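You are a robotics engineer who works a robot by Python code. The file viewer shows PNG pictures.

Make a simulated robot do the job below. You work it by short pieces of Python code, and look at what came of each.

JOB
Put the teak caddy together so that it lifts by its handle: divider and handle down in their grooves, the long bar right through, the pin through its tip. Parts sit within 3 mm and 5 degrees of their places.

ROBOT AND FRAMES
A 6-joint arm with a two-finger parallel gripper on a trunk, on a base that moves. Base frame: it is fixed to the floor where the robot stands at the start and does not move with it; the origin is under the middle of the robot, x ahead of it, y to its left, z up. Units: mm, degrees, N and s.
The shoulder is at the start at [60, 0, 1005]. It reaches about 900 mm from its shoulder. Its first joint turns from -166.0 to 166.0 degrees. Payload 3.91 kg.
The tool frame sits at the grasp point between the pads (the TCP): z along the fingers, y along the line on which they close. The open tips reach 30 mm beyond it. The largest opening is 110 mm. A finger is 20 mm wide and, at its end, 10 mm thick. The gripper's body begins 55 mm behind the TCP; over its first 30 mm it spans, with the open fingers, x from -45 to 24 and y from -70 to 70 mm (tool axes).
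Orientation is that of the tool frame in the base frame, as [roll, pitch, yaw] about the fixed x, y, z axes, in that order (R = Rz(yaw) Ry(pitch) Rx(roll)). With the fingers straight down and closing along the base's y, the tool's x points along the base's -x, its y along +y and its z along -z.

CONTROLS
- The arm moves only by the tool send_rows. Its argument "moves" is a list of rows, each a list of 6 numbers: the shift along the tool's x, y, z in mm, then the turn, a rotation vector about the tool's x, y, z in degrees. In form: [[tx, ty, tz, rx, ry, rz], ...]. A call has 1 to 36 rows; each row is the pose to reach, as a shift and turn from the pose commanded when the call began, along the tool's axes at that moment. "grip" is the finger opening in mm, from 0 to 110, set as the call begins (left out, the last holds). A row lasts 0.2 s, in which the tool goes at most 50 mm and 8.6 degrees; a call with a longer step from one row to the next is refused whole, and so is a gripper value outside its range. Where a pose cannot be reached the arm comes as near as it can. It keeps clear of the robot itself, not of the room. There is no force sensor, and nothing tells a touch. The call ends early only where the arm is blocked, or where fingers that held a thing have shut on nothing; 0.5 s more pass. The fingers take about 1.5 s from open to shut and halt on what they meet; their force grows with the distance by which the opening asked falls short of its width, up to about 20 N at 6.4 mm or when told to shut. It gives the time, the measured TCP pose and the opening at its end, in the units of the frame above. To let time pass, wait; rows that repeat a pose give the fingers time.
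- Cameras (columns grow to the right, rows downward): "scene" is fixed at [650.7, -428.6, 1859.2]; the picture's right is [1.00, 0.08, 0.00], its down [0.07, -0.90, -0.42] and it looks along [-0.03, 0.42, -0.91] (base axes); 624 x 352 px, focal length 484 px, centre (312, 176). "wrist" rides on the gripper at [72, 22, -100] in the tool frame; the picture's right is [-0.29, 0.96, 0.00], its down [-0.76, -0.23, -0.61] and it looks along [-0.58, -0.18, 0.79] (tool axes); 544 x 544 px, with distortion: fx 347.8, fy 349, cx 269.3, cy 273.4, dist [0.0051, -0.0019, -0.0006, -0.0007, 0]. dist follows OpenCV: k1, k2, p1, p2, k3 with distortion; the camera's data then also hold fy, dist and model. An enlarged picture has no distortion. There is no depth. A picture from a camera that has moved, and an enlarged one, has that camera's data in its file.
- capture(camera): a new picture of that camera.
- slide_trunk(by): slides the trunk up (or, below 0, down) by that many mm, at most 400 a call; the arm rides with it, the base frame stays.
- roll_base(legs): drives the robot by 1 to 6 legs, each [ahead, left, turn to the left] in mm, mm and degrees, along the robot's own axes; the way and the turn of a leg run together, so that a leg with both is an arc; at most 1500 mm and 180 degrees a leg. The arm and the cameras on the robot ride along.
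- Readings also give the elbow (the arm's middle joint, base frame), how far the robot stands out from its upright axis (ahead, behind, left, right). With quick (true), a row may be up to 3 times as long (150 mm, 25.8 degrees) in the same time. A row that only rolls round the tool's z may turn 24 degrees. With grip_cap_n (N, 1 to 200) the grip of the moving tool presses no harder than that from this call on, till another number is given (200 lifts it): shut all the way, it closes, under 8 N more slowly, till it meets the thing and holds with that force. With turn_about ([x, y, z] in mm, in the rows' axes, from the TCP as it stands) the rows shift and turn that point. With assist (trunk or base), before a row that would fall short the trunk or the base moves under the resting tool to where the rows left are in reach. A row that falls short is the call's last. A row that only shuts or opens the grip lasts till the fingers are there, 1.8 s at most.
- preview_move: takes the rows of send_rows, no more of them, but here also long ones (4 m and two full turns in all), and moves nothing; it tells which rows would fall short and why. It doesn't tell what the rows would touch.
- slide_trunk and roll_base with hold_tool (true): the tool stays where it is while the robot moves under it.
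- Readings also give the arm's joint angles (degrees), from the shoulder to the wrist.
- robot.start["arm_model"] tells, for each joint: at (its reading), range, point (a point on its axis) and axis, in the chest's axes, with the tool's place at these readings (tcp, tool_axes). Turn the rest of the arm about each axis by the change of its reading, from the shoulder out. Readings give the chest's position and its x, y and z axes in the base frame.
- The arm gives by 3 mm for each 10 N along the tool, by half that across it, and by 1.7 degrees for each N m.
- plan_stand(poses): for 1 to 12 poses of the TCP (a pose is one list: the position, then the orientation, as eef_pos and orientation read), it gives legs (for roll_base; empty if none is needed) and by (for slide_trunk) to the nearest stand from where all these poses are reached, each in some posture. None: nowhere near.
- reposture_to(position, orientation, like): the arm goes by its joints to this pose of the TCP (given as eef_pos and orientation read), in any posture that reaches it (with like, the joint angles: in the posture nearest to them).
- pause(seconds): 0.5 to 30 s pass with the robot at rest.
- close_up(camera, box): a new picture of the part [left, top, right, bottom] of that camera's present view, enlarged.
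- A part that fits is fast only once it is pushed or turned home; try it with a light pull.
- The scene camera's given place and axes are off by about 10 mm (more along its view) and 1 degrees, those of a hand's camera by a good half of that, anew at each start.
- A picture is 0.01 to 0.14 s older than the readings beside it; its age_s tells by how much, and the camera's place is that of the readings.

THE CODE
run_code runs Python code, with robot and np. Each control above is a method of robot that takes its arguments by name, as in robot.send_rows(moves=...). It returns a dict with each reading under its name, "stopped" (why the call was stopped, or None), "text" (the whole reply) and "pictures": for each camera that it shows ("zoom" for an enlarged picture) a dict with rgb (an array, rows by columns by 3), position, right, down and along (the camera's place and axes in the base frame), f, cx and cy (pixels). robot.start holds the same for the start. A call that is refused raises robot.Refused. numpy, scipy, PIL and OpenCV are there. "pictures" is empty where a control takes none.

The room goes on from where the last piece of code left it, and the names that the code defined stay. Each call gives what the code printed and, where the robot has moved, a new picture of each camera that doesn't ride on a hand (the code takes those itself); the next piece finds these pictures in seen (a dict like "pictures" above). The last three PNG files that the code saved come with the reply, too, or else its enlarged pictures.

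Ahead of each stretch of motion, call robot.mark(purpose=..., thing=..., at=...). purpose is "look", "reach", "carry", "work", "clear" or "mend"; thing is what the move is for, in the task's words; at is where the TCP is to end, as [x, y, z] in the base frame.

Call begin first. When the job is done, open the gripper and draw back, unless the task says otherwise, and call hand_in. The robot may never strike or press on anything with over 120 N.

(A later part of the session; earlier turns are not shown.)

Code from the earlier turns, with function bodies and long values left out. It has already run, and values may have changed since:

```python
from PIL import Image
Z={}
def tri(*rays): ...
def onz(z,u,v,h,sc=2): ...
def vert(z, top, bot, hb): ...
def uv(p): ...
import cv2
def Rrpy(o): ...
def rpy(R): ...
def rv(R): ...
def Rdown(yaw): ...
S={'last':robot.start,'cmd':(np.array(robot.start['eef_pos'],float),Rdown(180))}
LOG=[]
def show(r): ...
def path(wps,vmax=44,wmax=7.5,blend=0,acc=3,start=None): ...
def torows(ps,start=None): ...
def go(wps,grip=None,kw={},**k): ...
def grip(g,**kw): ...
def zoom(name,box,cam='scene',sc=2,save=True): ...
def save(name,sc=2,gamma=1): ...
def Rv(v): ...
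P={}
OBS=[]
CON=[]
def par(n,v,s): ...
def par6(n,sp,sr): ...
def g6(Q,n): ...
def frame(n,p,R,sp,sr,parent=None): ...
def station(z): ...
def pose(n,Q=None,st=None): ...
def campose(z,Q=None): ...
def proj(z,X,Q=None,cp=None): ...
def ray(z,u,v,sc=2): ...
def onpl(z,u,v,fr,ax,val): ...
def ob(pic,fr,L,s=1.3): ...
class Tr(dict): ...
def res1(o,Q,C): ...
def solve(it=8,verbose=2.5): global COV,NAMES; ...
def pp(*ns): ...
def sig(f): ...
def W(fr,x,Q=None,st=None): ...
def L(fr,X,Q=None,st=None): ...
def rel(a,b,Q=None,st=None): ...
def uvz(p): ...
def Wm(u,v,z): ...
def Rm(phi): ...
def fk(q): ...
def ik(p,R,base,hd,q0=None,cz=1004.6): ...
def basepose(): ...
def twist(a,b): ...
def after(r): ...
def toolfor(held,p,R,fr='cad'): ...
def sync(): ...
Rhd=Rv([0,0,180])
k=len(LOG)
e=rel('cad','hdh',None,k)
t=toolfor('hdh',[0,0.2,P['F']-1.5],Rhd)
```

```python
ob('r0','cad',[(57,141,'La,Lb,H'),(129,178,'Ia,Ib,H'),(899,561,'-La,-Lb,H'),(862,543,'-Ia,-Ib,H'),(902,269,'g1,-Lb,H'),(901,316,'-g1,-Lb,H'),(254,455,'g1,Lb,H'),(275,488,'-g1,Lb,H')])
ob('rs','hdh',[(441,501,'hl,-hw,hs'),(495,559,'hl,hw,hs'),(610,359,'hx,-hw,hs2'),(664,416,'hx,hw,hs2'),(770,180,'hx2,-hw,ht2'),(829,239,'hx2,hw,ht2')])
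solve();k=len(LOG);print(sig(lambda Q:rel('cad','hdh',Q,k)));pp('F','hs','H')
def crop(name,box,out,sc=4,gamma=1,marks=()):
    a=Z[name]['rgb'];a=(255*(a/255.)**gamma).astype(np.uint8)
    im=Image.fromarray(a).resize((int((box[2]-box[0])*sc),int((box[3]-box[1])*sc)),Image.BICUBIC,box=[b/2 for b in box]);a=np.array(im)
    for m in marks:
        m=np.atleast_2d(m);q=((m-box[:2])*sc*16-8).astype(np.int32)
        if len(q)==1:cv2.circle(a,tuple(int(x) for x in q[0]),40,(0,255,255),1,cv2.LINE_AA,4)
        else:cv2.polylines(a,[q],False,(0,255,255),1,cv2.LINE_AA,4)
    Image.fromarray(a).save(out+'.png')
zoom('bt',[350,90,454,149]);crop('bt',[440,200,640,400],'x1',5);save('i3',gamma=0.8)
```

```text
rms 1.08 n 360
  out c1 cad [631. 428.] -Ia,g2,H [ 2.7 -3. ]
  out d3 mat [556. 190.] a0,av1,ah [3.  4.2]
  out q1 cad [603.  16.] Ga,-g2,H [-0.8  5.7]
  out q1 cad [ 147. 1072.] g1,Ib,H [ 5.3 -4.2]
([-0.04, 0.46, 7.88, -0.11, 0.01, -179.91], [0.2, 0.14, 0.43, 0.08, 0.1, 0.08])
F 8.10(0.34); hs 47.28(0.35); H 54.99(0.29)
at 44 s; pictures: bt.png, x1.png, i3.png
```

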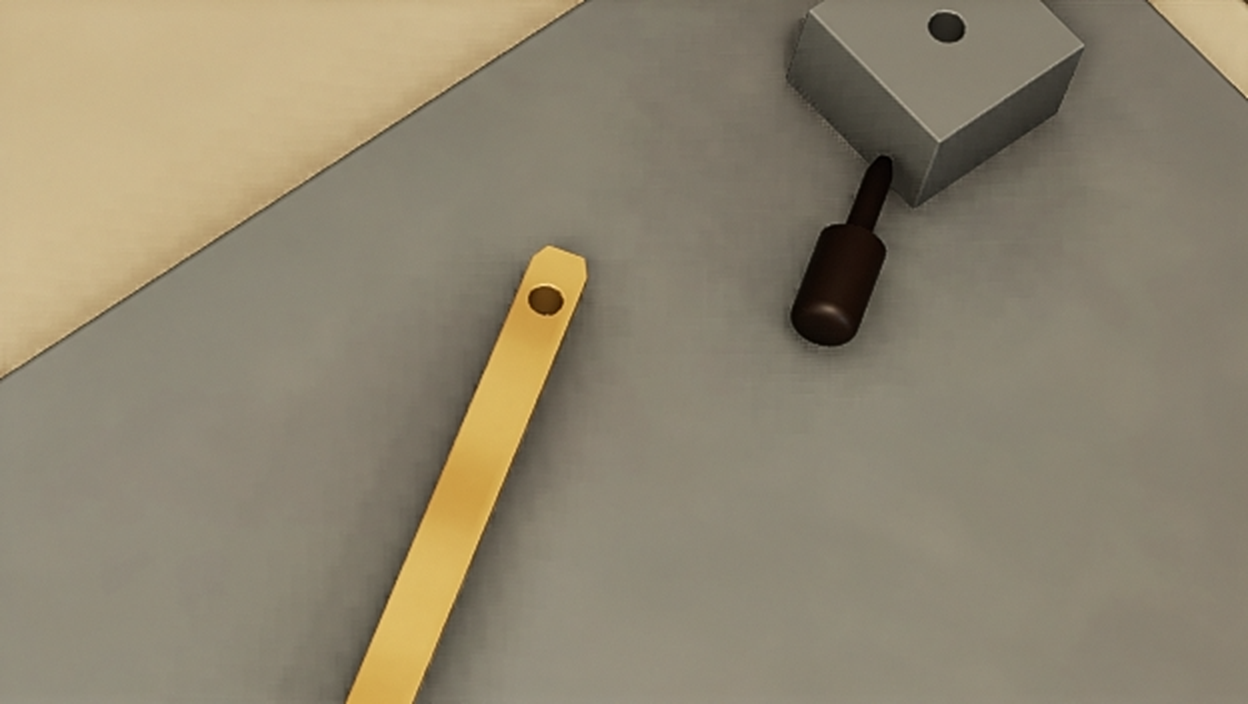

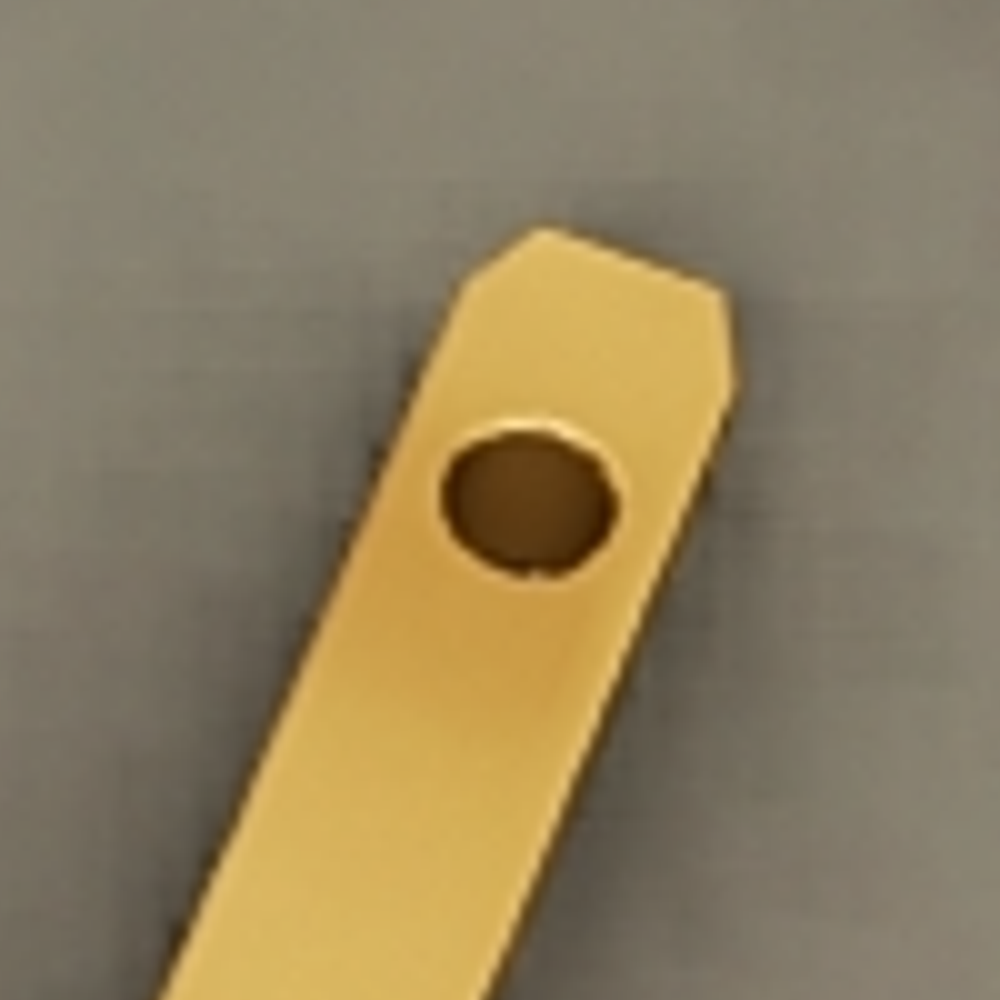

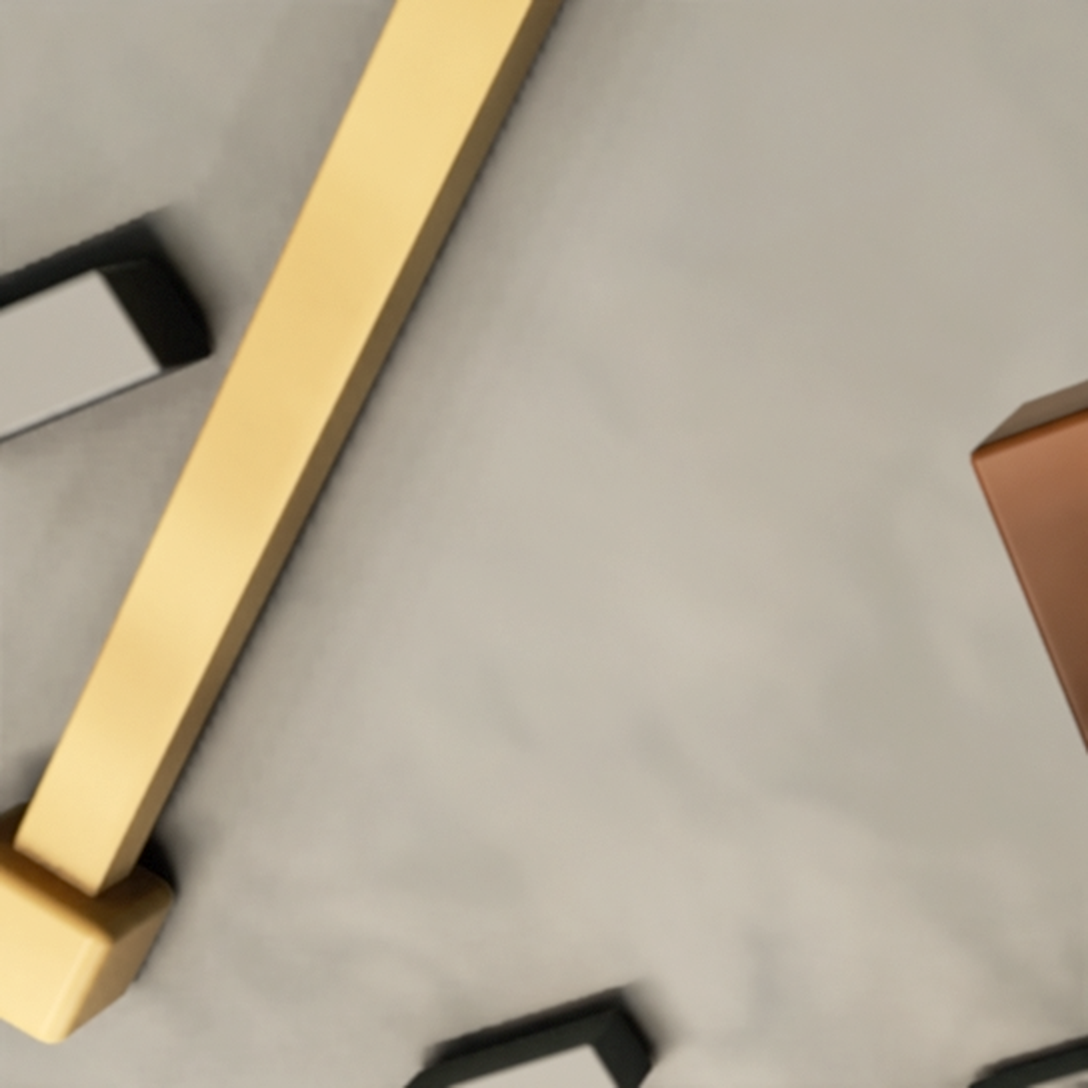

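```python
frame('br',[566,-471,10],Rv([0,0,30.7])@Rv([0,1.4,0]),[10,10,5],[0.1,2,2],'mat')
for n,v in dict(bw=5.7,bh=4.9,bl=219,bp=207,bc=3.5,bt=3.8,kw=10.5,kz=10.5,kl=23).items():par(n,v,5)
TL='0,bw,bh,bl,bw,bh';TR='0,-bw,bh,bl,-bw,bh';BL='0,bw,-bh,bl,bw,-bh';BR='0,-bw,-bh,bl,-bw,-bh'
c=lambda x,y:(440+x/5,200+y/5)
ob('bt','br',[(*c(531,501),'bp,0,bh'),(*c(540,224),'bl,bt,bh'),(*c(727,292),'bl,-bt,bh'),(*c(465,281),'bl-bc,bw,bh'),(*c(738,385),'bl-bc,-bw,bh'),(*c(160,998),TL),(*c(481,998),TR)],0.8)
ob('t6','br',[(527,293,TL),(644,2,TL),(585,313,TR),(713,2,TR)])
ob('i3','br',[(395,2,TL),(532,2,TR),(562,2,BR),(13,846,'0,bw,bh'),(95,896,'0,-bw,bh'),(133,868,'0,-bw,-bh')],2)
ob('i3','mat',[(95,269,'r1,rv1,rh'),(162,371,'r1,rv0,rh')],2)
ob('p4','br',[(2,339,TL),(915,843,TL),(2,291,TR),(945,817,TR)],2)
ob('d3','br',[(645,511,TL),(1085,483,TL),(632,569,TR),(1085,542,TR),(645,476,BL),(1085,449,BL)],2)
solve();pp('br');pp('bw','bh','bl','bp','bc','bt');print(sig(lambda Q:rel('mat','br',Q)));print('tip bottom',sig(lambda Q:L('mat',W('br',[Q['bl'],0,-Q['bh']],Q),Q)))
def boxlines(pic,fr,lo,hi):
    z=Z[pic];out=[]
    for ax in range(3):
        for i in range(2):
            for j in range(2):
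                a=[0,0,0];o=[k for k in range(3) if k!=ax];a[o[0]]=(lo,hi)[i][o[0]];a[o[1]]=(lo,hi)[j][o[1]];b=list(a);a[ax]=lo[ax];b[ax]=hi[ax]
                out.append(proj(z,np.array([W(fr,a,None,z['st']),W(fr,b,None,z['st'])])))
    return out
crop('t6',[400,250,650,500],'x1',3.5,marks=boxlines('t6','br',[-23,-11,-11],[0,11,11]))
crop('d3',[400,400,700,660],'x2',3,marks=boxlines('d3','br',[-23,-11,-11],[0,11,11]))
crop('fs',[200,400,480,660],'x3',3,marks=boxlines('fs','he',[-12,-12,-27],[12,12,-3]))
```

```text
rms 1.08 n 389
  out c1 cad [631. 428.] -Ia,g2,H [ 2.7 -2.9]
  out d3 mat [556. 190.] a0,av1,ah [2.9 4.3]
  out q1 cad [603.  16.] Ga,-g2,H [-0.8  5.8]
  out q1 cad [ 147. 1072.] g1,Ib,H [ 5.3 -4.2]
  out t6 br [644.   2.] 0,bw,bh,bl,bw,bh [-3.3  0. ]
br_p0 1.95(0.95); br_r0 0.00(0.10); br_p1 -1.35(0.34); br_r1 0.26(0.13); br_p2 0.27(0.35); br_r2 -0.06(0.07)
bw 5.89(0.05); bh 4.95(0.17); bl 217.48(0.46); bp 204.73(0.47); bc 3.96(0.19); bt 4.00(0.11)
([568.37, -471.16, 10.22, 0.0, 1.66, 30.64], [0.7, 0.73, 0.35, 0.1, 0.13, 0.07])
tip bottom ([755.28, -360.43, -1.01], [0.61, 0.93, 0.56])
at 44 s; pictures: x1.png, x2.png, x3.png
```

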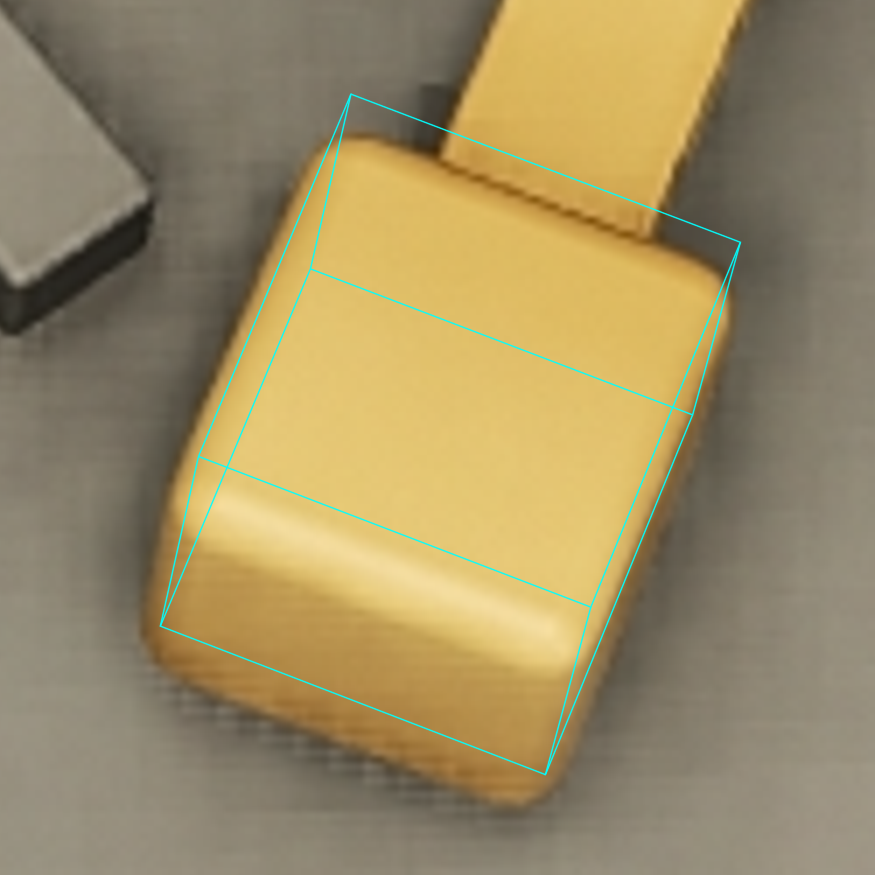

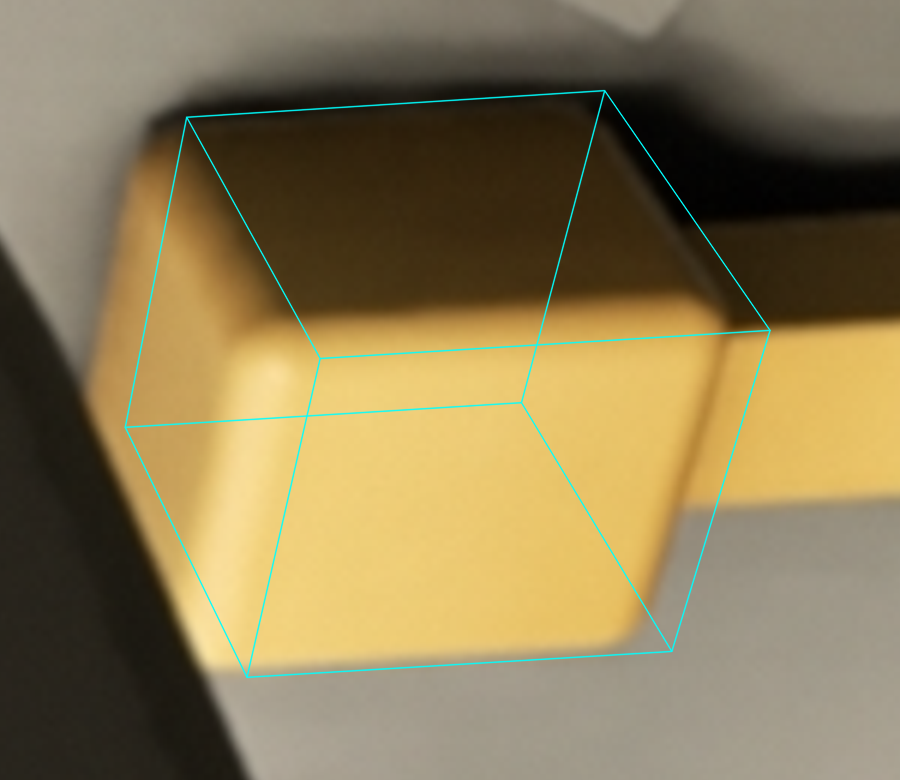

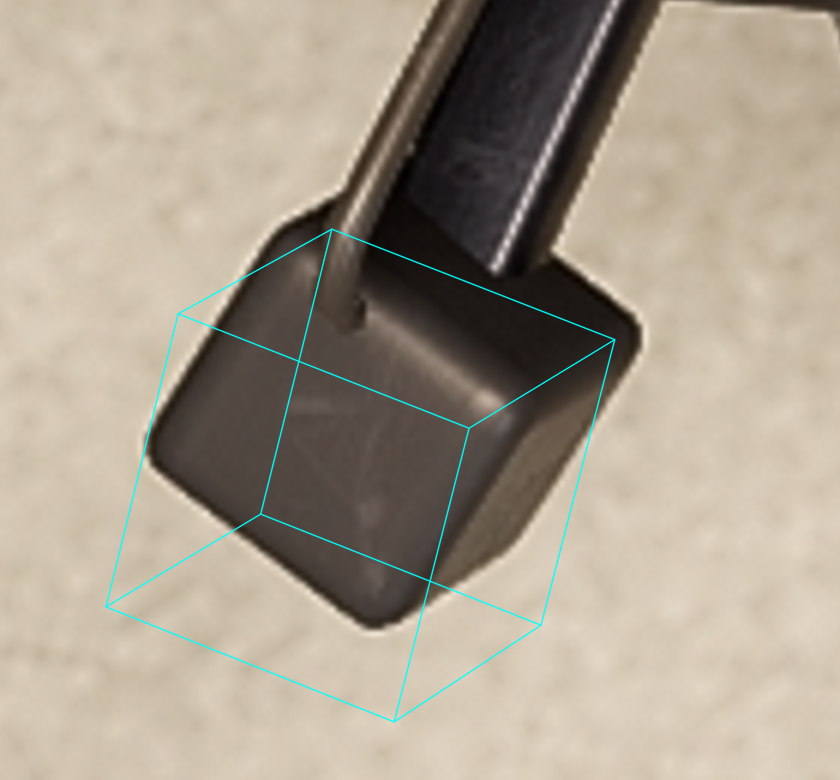

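```python
p0,R0=S['cmd'];p,R=pose('br');Rt=R@Rv([0,-0.2,0])@np.diag([1,-1,-1.]);pg=p+R@[-14.5,0,22.5]
robot.mark(purpose='clear',thing='handle',at=(p0+[0,0,55]).round(1).tolist())
r=grip(50)
robot.mark(purpose='reach',thing='long bar',at=pg.round(1).tolist())
wp=[(p0+[0,0,62],R0),(Wm(680,-575,190),Rm(14)),(pg+[0,0,48],Rt)]
print(robot.preview_move(moves=torows(path(wp,blend=0.8)))['text'])
r=go(wp,blend=0.8)
zoom('s0',[0,0,544,544],cam='wrist');save('s0',gamma=0.8);zoom('s1',[150,0,400,250],cam='wrist');save('s1',gamma=0.8);zoom('ss',[410,140,600,247]);
```

```text
{'stopped': None, 'clock': 45.2, 'eef_pos': [1014.2, 6.0, 973.8], 'orientation': [-179.8, -0.3, 40.8], 'opening': 49.6, 'joint angles': [-5.7, 26.0, 0.0, 88.4, -0.3, 66.0, 5.8], 'robot x, y, heading': [1354.4, 358.9, -139.2], 'chest position': [1354.0, 353.0, 1004.0]}
every row is in reach
{'stopped': None, 'clock': 48.6, 'eef_pos': [732.4, 3.3, 911.4], 'orientation': [-179.9, 1.3, 71.5], 'opening': 49.6, 'joint angles': [12.7, 65.4, 0.0, 30.9, 0.9, 82.7, -43.4], 'robot x, y, heading': [1354.4, 358.9, -139.2], 'chest position': [1352.7, 353.2, 1004.0]}
12 rows; meas-cmd [-1.3 -0.2 -1.1] [0.18, 0.04, -0.1]
at 49 s; pictures: scene, s0.png, s1.png, ss.png
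```

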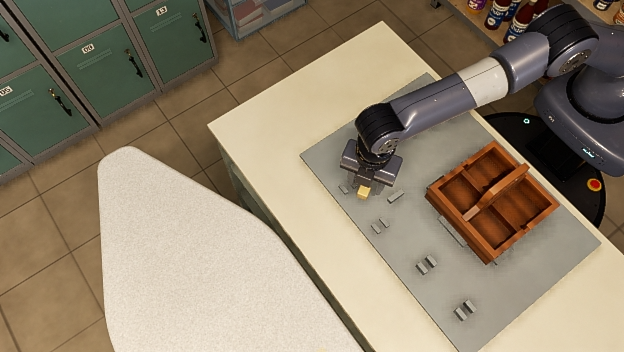

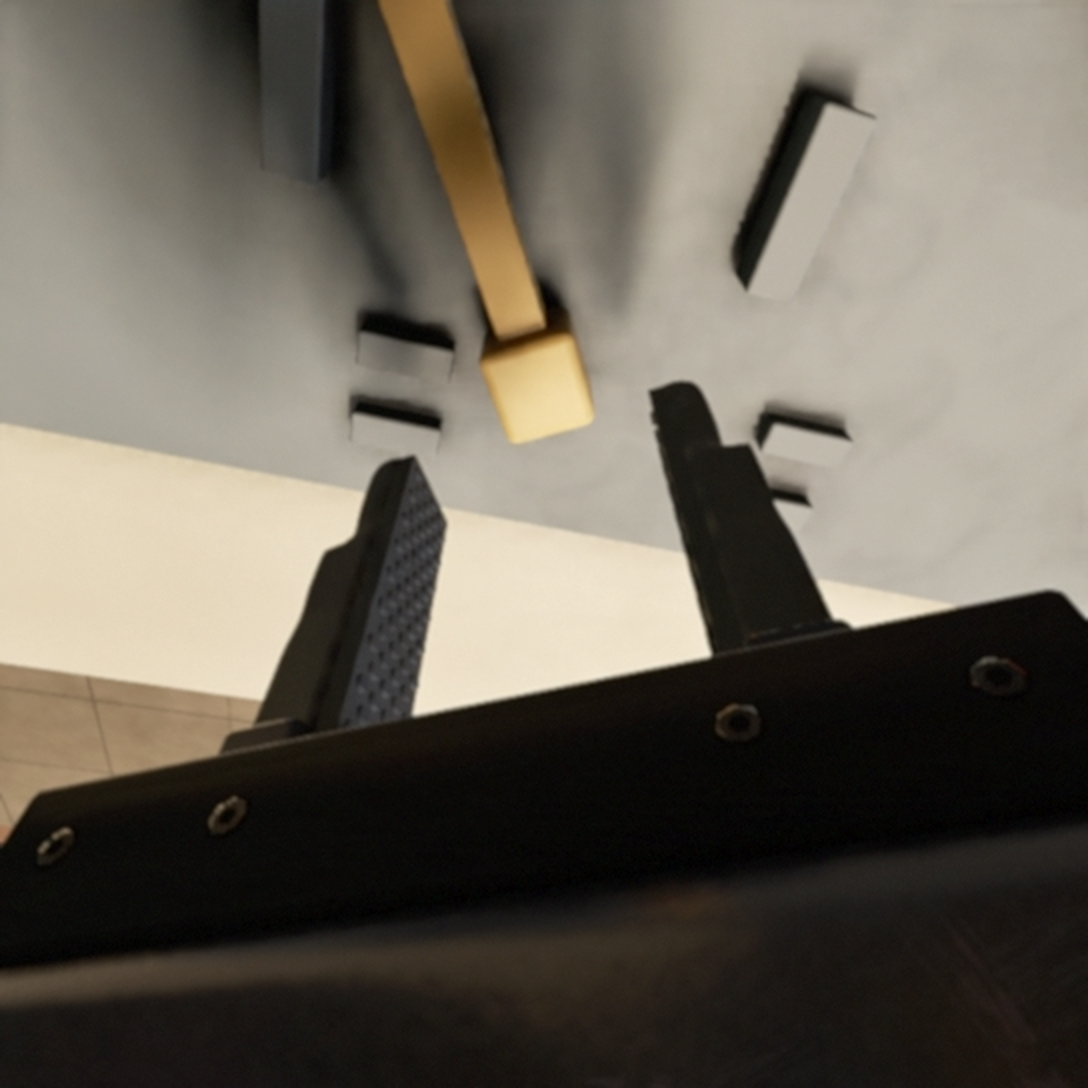

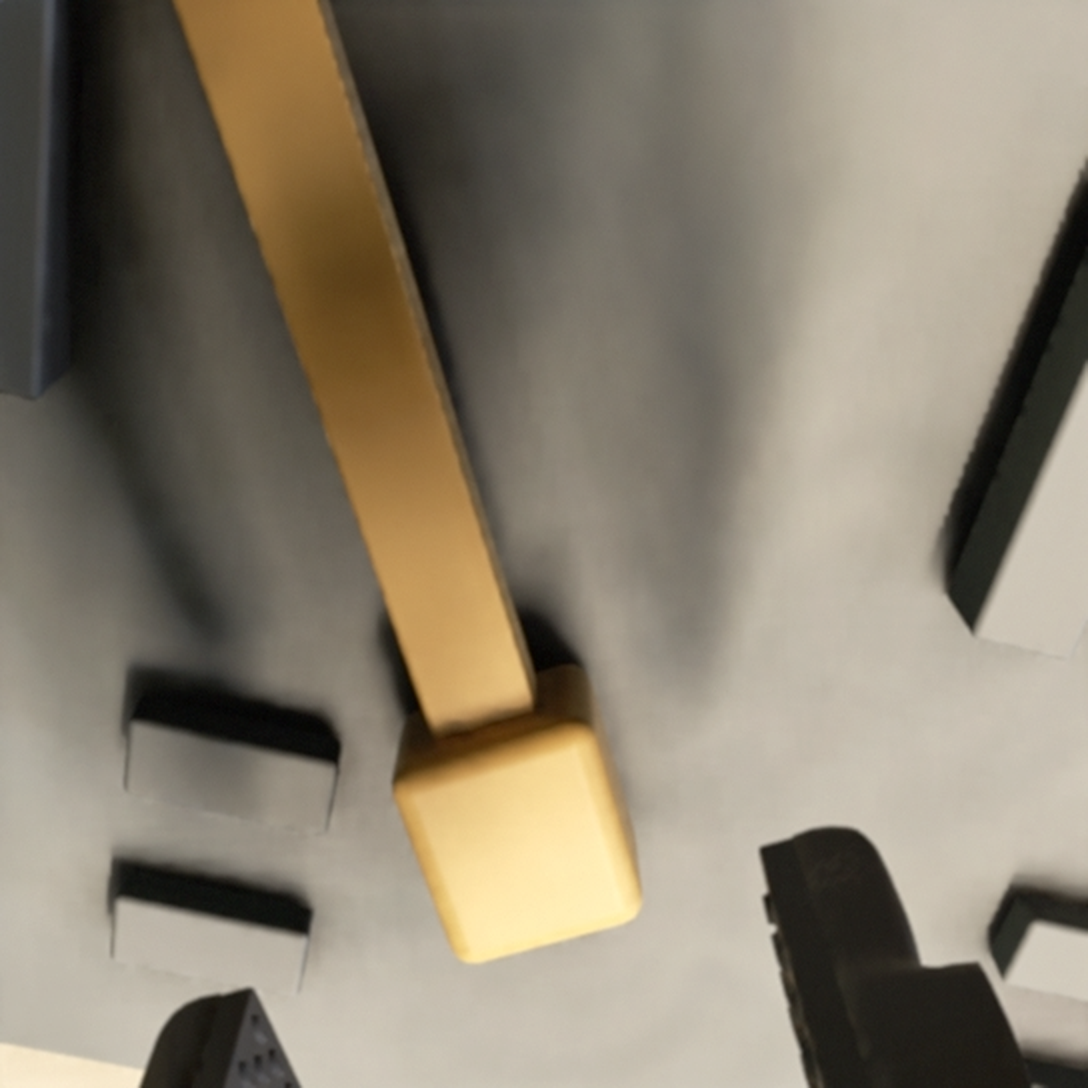

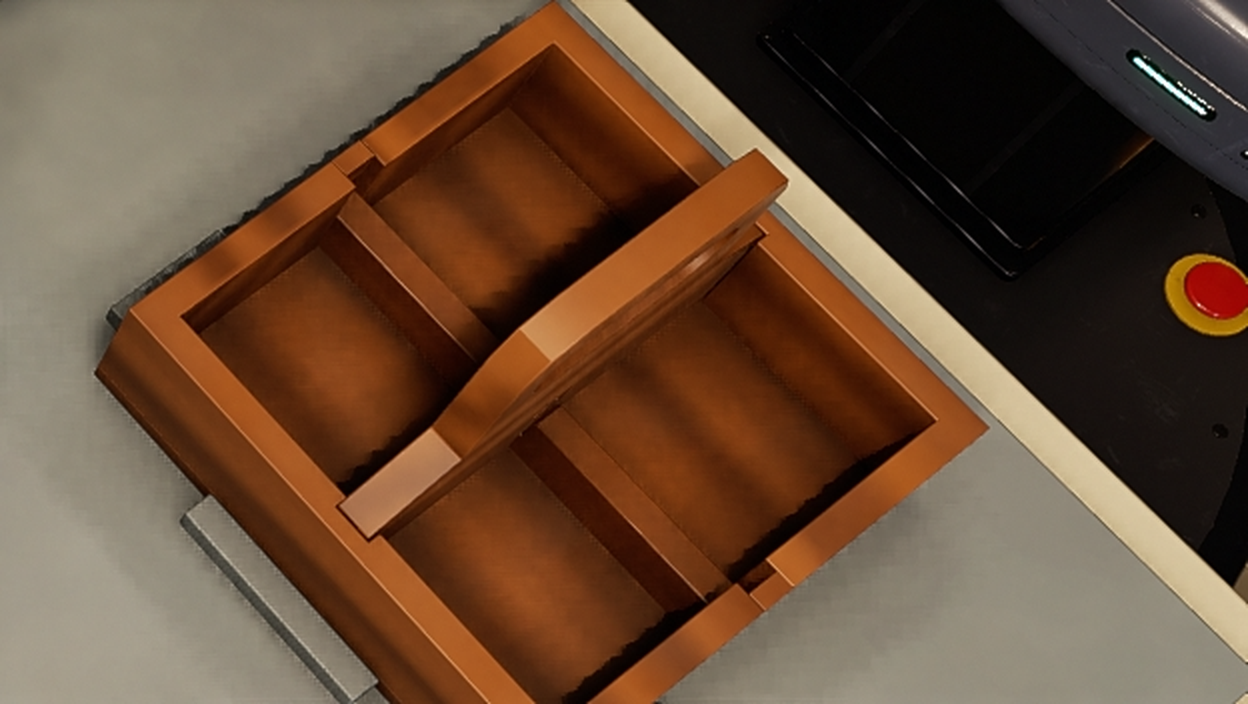

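```python
ob('s1','mat',[(131,719,'b1,av1,ah'),(339,764,'b1,av0,ah'),(326,832,'b0,av0,ah'),(116,896,'a1,av1,ah'),(309,934,'a1,av0,ah'),(974,636,'r0,qv1,rh')],2)
ob('s0','mat',[(828,100,'r1,qv1,rh'),(877,119,'r1,qv0,rh'),(317,182,'r0,rv0,rh')])
OBS[:]=[o for o in OBS if not(o['pic']=='i3' and o['e'] in('0,bw,bh','0,-bw,bh','0,-bw,-bh'))]
ob('i3','br',[(15,840,TL),(98,890,TR),(136,862,BR)],2)
ob('s1','br',[(174,2,TL),(427,720,TL),(320,2,TR),(531,700,TR)],2)
CON.append(lambda Q:L('mat',W('br',[Q['bl'],0,-Q['bh']],Q),Q)[2]/0.1)
# head: rounded box, silhouette edges taken 0.6 mm inside the sharp edges
par('ky',10.5,5)
FT='-.6,-kw,kz-.6,-.6,kw,kz-.6';KT='-kl+.6,-kw,kz-.6,-kl+.6,kw,kz-.6';KB='-kl+.6,-kw,-ky+.6,-kl+.6,kw,-ky+.6'
ob('t6','br',[(400+540/3.5,250+196/3.5,FT),(400+340/3.5,250+750/3.5,KB),(400+240/3.5,250+325/3.5,'0,kw,kz-2,-kl,kw,kz-2'),(400+630/3.5,250+620/3.5,'0,-kw,-ky+2,-kl,-kw,-ky+2')])
ob('d3','br',[(400+686/3,400+480/3,FT),(400+420/3,400+658/3,'0,-kw+.6,kz-.6,-kl,-kw+.6,kz-.6'),(400+108/3,400+290/3,KB),(400+400/3,400+104/3,'0,kw-.6,-ky+.6,-kl,kw-.6,-ky+.6')],2)
ob('s1','br',[(550,943,KT),(425,880,'0,kw,kz-1.7,-kl,kw,kz-1.7')],2)
CON.append(lambda Q:L('mat',W('br',[-2,0,-Q['ky']],Q),Q)[2]/0.1)
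solve();pp('bw','bh','bl','bp','kw','kz','ky','kl','ah','M');print(sig(lambda Q:rel('mat','br',Q)))
for e in ['b1,av0,ah','b0,av0,ah','a1,av0,ah','b1,av1,ah']:print(e,L('br',W('mat',eval(e,{},P))))
k=len(LOG);print(sig(lambda Q:rel('br','st%d'%k,Q)))
```

```text
rms 1.06 n 414
  out c1 cad [631. 428.] -Ia,g2,H [ 2.7 -3. ]
  out d3 mat [556. 190.] a0,av1,ah [3.3 4.5]
  out q1 cad [603.  16.] Ga,-g2,H [-1.   5.9]
  out q1 cad [ 147. 1072.] g1,Ib,H [ 5.3 -4.2]
bw 5.94(0.05); bh 4.58(0.16); bl 217.99(0.44); bp 205.25(0.45); kw 12.07(0.15); kz 9.94(0.50); ky 10.81(0.33); kl 26.35(0.42); ah 6.53(0.24); M 831.27(0.58)
([568.07, -471.08, 10.73, -0.01, 1.62, 30.65], [0.64, 0.68, 0.32, 0.1, 0.1, 0.07])
b1,av0,ah [-2.  19.7 -4.3]
b0,av0,ah [-10.1  24.5  -4.5]
a1,av0,ah [-22.7  31.9  -4.8]
b1,av1,ah [10.5 40.7 -3.9]
([-16.33, 0.07, 68.68, -179.98, -0.31, -0.12], [0.39, 0.21, 0.65, 0.15, 0.15, 0.08])
at 49 s; pictures: none, as the robot has not moved
```

```python
sync();p,R=pose('br');Rt=S['cmd'][1];pg=p+R@[-14.2,0,27.6]
r=go([(pg,Rt)],vmax=20,acc=2,grip=40)
zoom('u1',[150,0,420,270],cam='wrist');save('u1',gamma=0.7);zoom('u0',[0,0,544,544],cam='wrist',save=False)
r=grip(0)
zoom('v1',[150,0,420,270],cam='wrist');save('v1',gamma=0.7);zoom('v0',[0,0,544,544],cam='wrist');save('v0',gamma=0.7)
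for n,b in dict(v2=[170,0,261,91],v3=[195,80,286,171],v4=[215,150,306,241]).items():zoom(n,b,cam='wrist',save=False)
```

```text
fit-cmd [-0.5 -0.9 -1.3] [0.14, -0.04, -0.13]
{'stopped': None, 'clock': 50.0, 'eef_pos': [733.3, 3.4, 870.9], 'orientation': [179.9, 1.3, 72.0], 'opening': 39.9, 'joint angles': [12.7, 67.6, 0.0, 33.5, 0.9, 77.9, -44.0], 'robot x, y, heading': [1354.4, 358.9, -139.2], 'chest position': [1352.6, 353.2, 1004.0]}
5 rows; meas-cmd [-0.3 -0.2  0.9] [-0.02, -0.1, 0.54]
{'stopped': None, 'clock': 50.8, 'eef_pos': [733.6, 3.8, 871.0], 'orientation': [179.9, 1.3, 72.0], 'opening': 22.7, 'joint angles': [12.7, 67.6, 0.0, 33.6, 0.8, 77.9, -44.0], 'robot x, y, heading': [1354.4, 358.9, -139.2], 'chest position': [1352.6, 353.2, 1004.0]}
at 51 s; pictures: scene, u1.png, v1.png, v0.png
```

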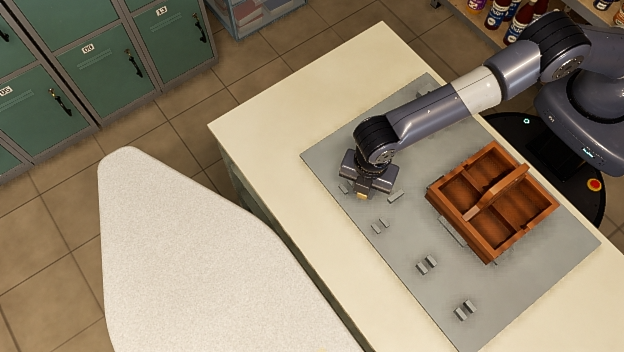

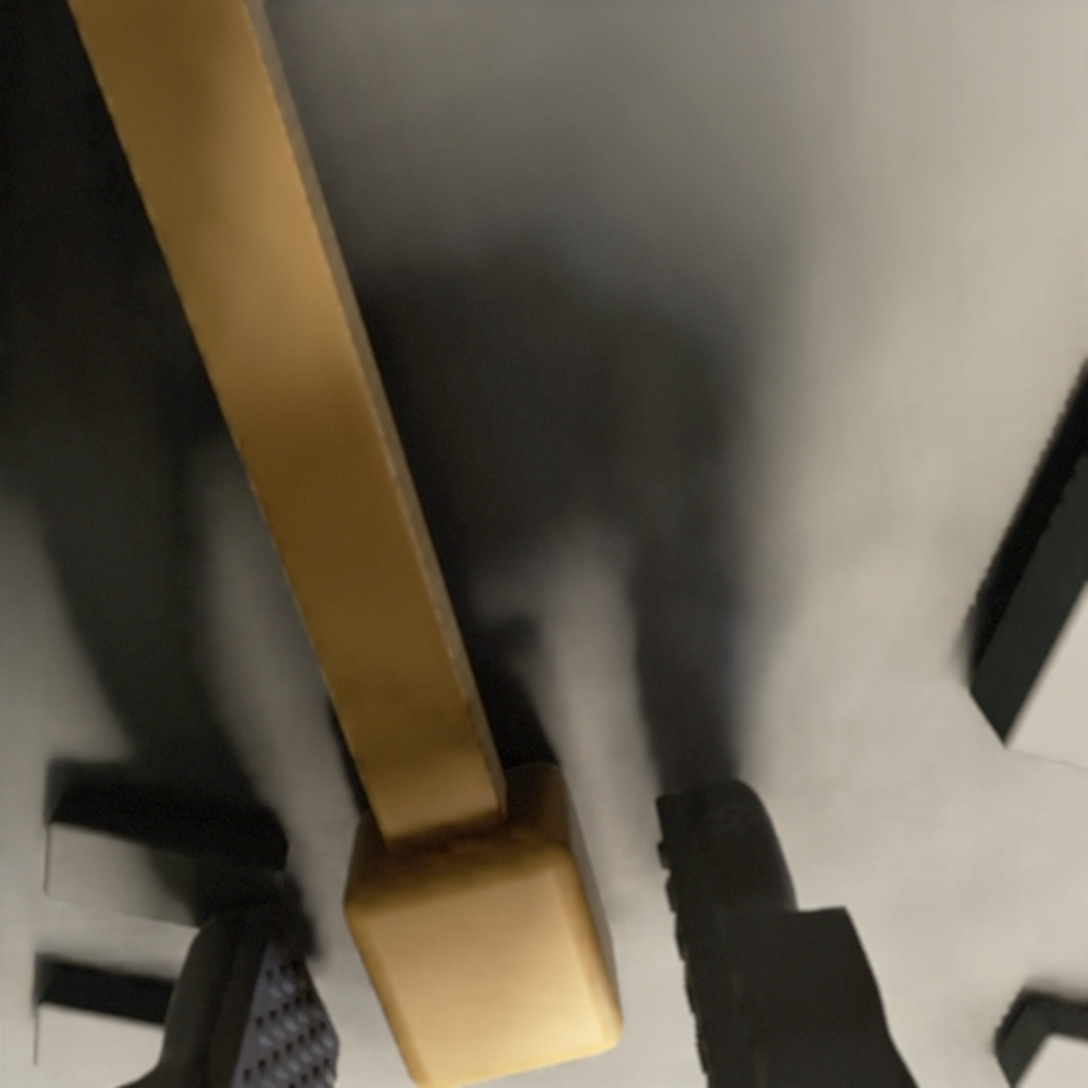

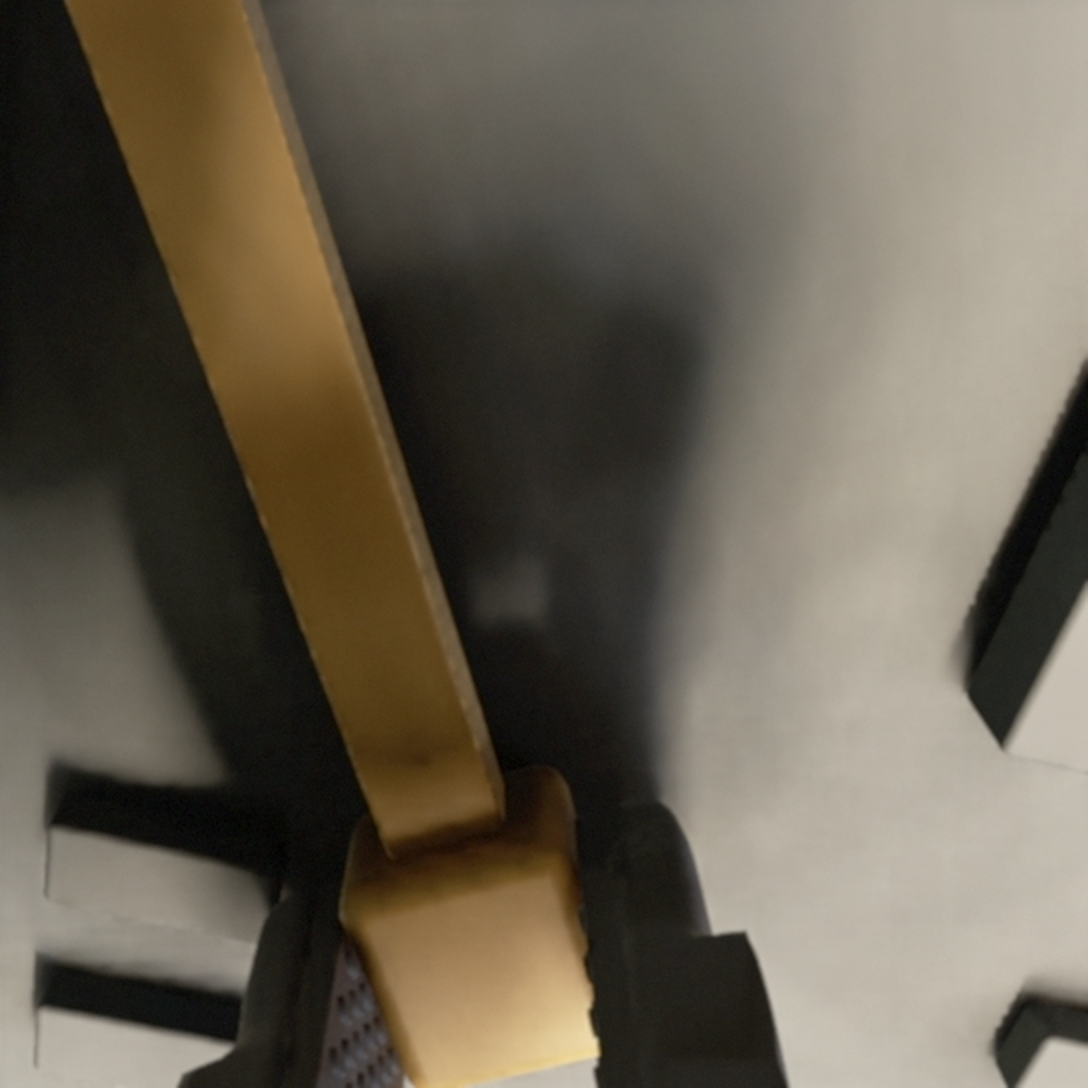

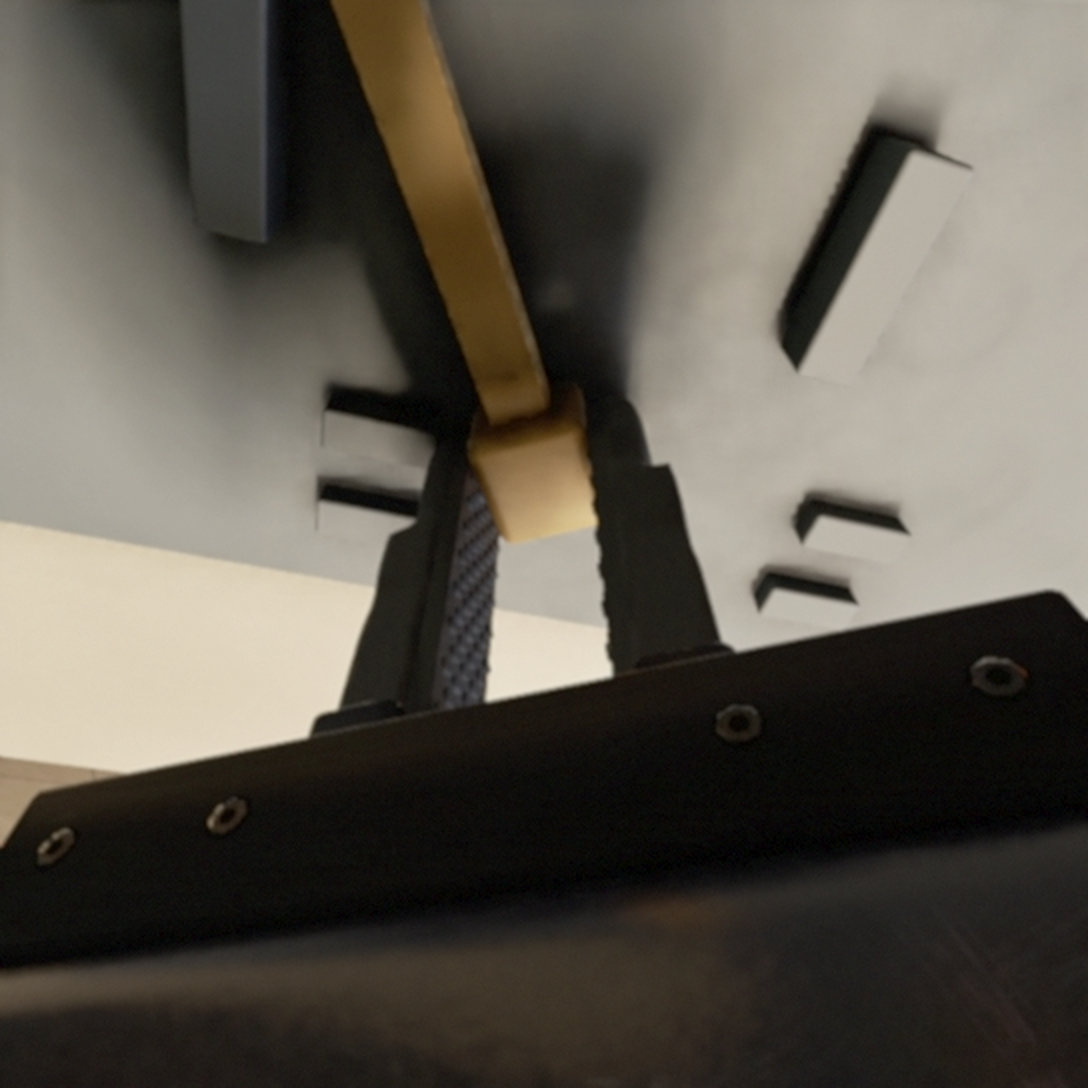

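```python
frame('brh',[14.2,0,28.3],Rv([0,-0.3,0])@np.diag([1,-1,-1.]),[1.5,0.15,1.5],[0.3,1.5,0.2],'tool')
Rbr=Rv([0,0,-90]);zc=(P['h0']+P['h1'])/2
def bartool(ins,a=0,z=None,fr='brh',R=None):  # ins = depth of the tip past the outer face
    return toolfor(fr,[a,P['Lb']+P['bl']-ins,zc if z is None else z],Rbr if R is None else R)
t=bartool(-14);p0,R0=S['cmd']
wp=[(p0+[0,0,42],R0),(Wm(690,-350,95),Rm(-35)),bartool(-20,z=zc+14),t]
ps=path(wp,blend=1.0)
for p,R in ps:
    a,B=pose('brh');print(L('mat',p),L('mat',p+R@(a+B@[P['bl'],0,-P['bh']])))
print(robot.preview_move(moves=torows(ps))['text'],L('mat',W('cad',[0,P['Lb'],0])))
```

```text
[ 556.5 -477.9   42.2] [ 755.8 -360.4    2.9]
[ 556.7 -477.8   62.1] [ 756.  -360.5   22.7]
[ 564.6 -470.2   78.2] [ 771.5 -366.7   39.1]
[ 578.2 -457.1   83. ] [ 795.9 -378.4   44.5]
[ 593.  -442.9   84.6] [ 819.  -392.5   46.7]
[ 607.9 -428.7   86.2] [ 838.5 -407.3   48.9]
[ 622.7 -414.5   87.8] [ 854.3 -422.5   51.1]
[ 637.5 -400.3   89.4] [ 866.4 -437.6   53.3]
[ 652.4 -386.1   91. ] [ 874.7 -452.1   55.5]
[ 667.2 -371.8   92.6] [ 879.5 -465.6   57.7]
[ 681.7 -358.2   93.9] [ 880.5 -478.1   59.6]
[ 693.8 -348.4   93.7] [ 875.8 -492.5   59.8]
[ 703.5 -342.6   91.9] [ 865.7 -508.7   58.2]
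[ 712.7 -337.5   89.9] [ 852.6 -522.9   56.2]
[ 721.9 -332.5   87.8] [ 837.2 -534.1   54.3]
[ 731.1 -327.4   85.7] [ 819.9 -542.    52.4]
[ 740.3 -322.3   83.6] [ 801.2 -546.5   50.5]
[ 749.5 -317.3   81.5] [ 781.5 -547.4   48.6]
[ 757.2 -314.1   77.4] [ 764.7 -546.3   44.6]
[ 759.6 -316.4   68.4] [ 759.4 -548.7   35.6]
[ 759.6 -317.8   65.2] [ 759.4 -550.1   32.4]
every row is in reach [ 759.4 -564.1    0. ]
at 51 s; pictures: scene
```

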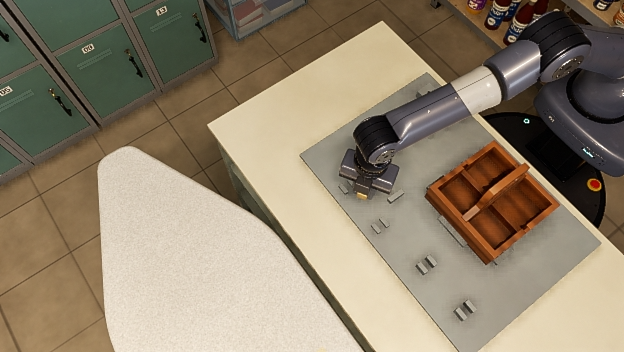

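```python
robot.mark(purpose='carry',thing='long bar',at=bartool(0)[0].round(1).tolist())
r=go(wp,blend=1.0)
zoom('y0',[0,0,544,544],cam='wrist');save('y0',gamma=0.8);zoom('y1',[150,0,420,270],cam='wrist');save('y1',gamma=0.7);zoom('ys',[385,125,489,184]);zoom('ys2',[330,70,434,129],save=False)
for n,b in dict(y2=[170,0,261,91],y3=[195,80,286,171],y4=[215,150,306,241]).items():zoom(n,b,cam='wrist',save=False)
```

```text
{'stopped': None, 'clock': 55.3, 'eef_pos': [780.7, 258.8, 896.5], 'orientation': [179.9, -0.3, -48.6], 'opening': 22.7, 'joint angles': [34.9, 46.1, 0.0, 70.2, 0.3, 63.8, 54.6], 'robot x, y, heading': [1354.4, 358.9, -139.2], 'chest position': [1352.2, 354.5, 1003.8]}
21 rows; meas-cmd [-1.3  1.2 -0. ] [-0.07, 0.08, 0.51]
at 55 s; pictures: scene, y0.png, y1.png, ys.png
```

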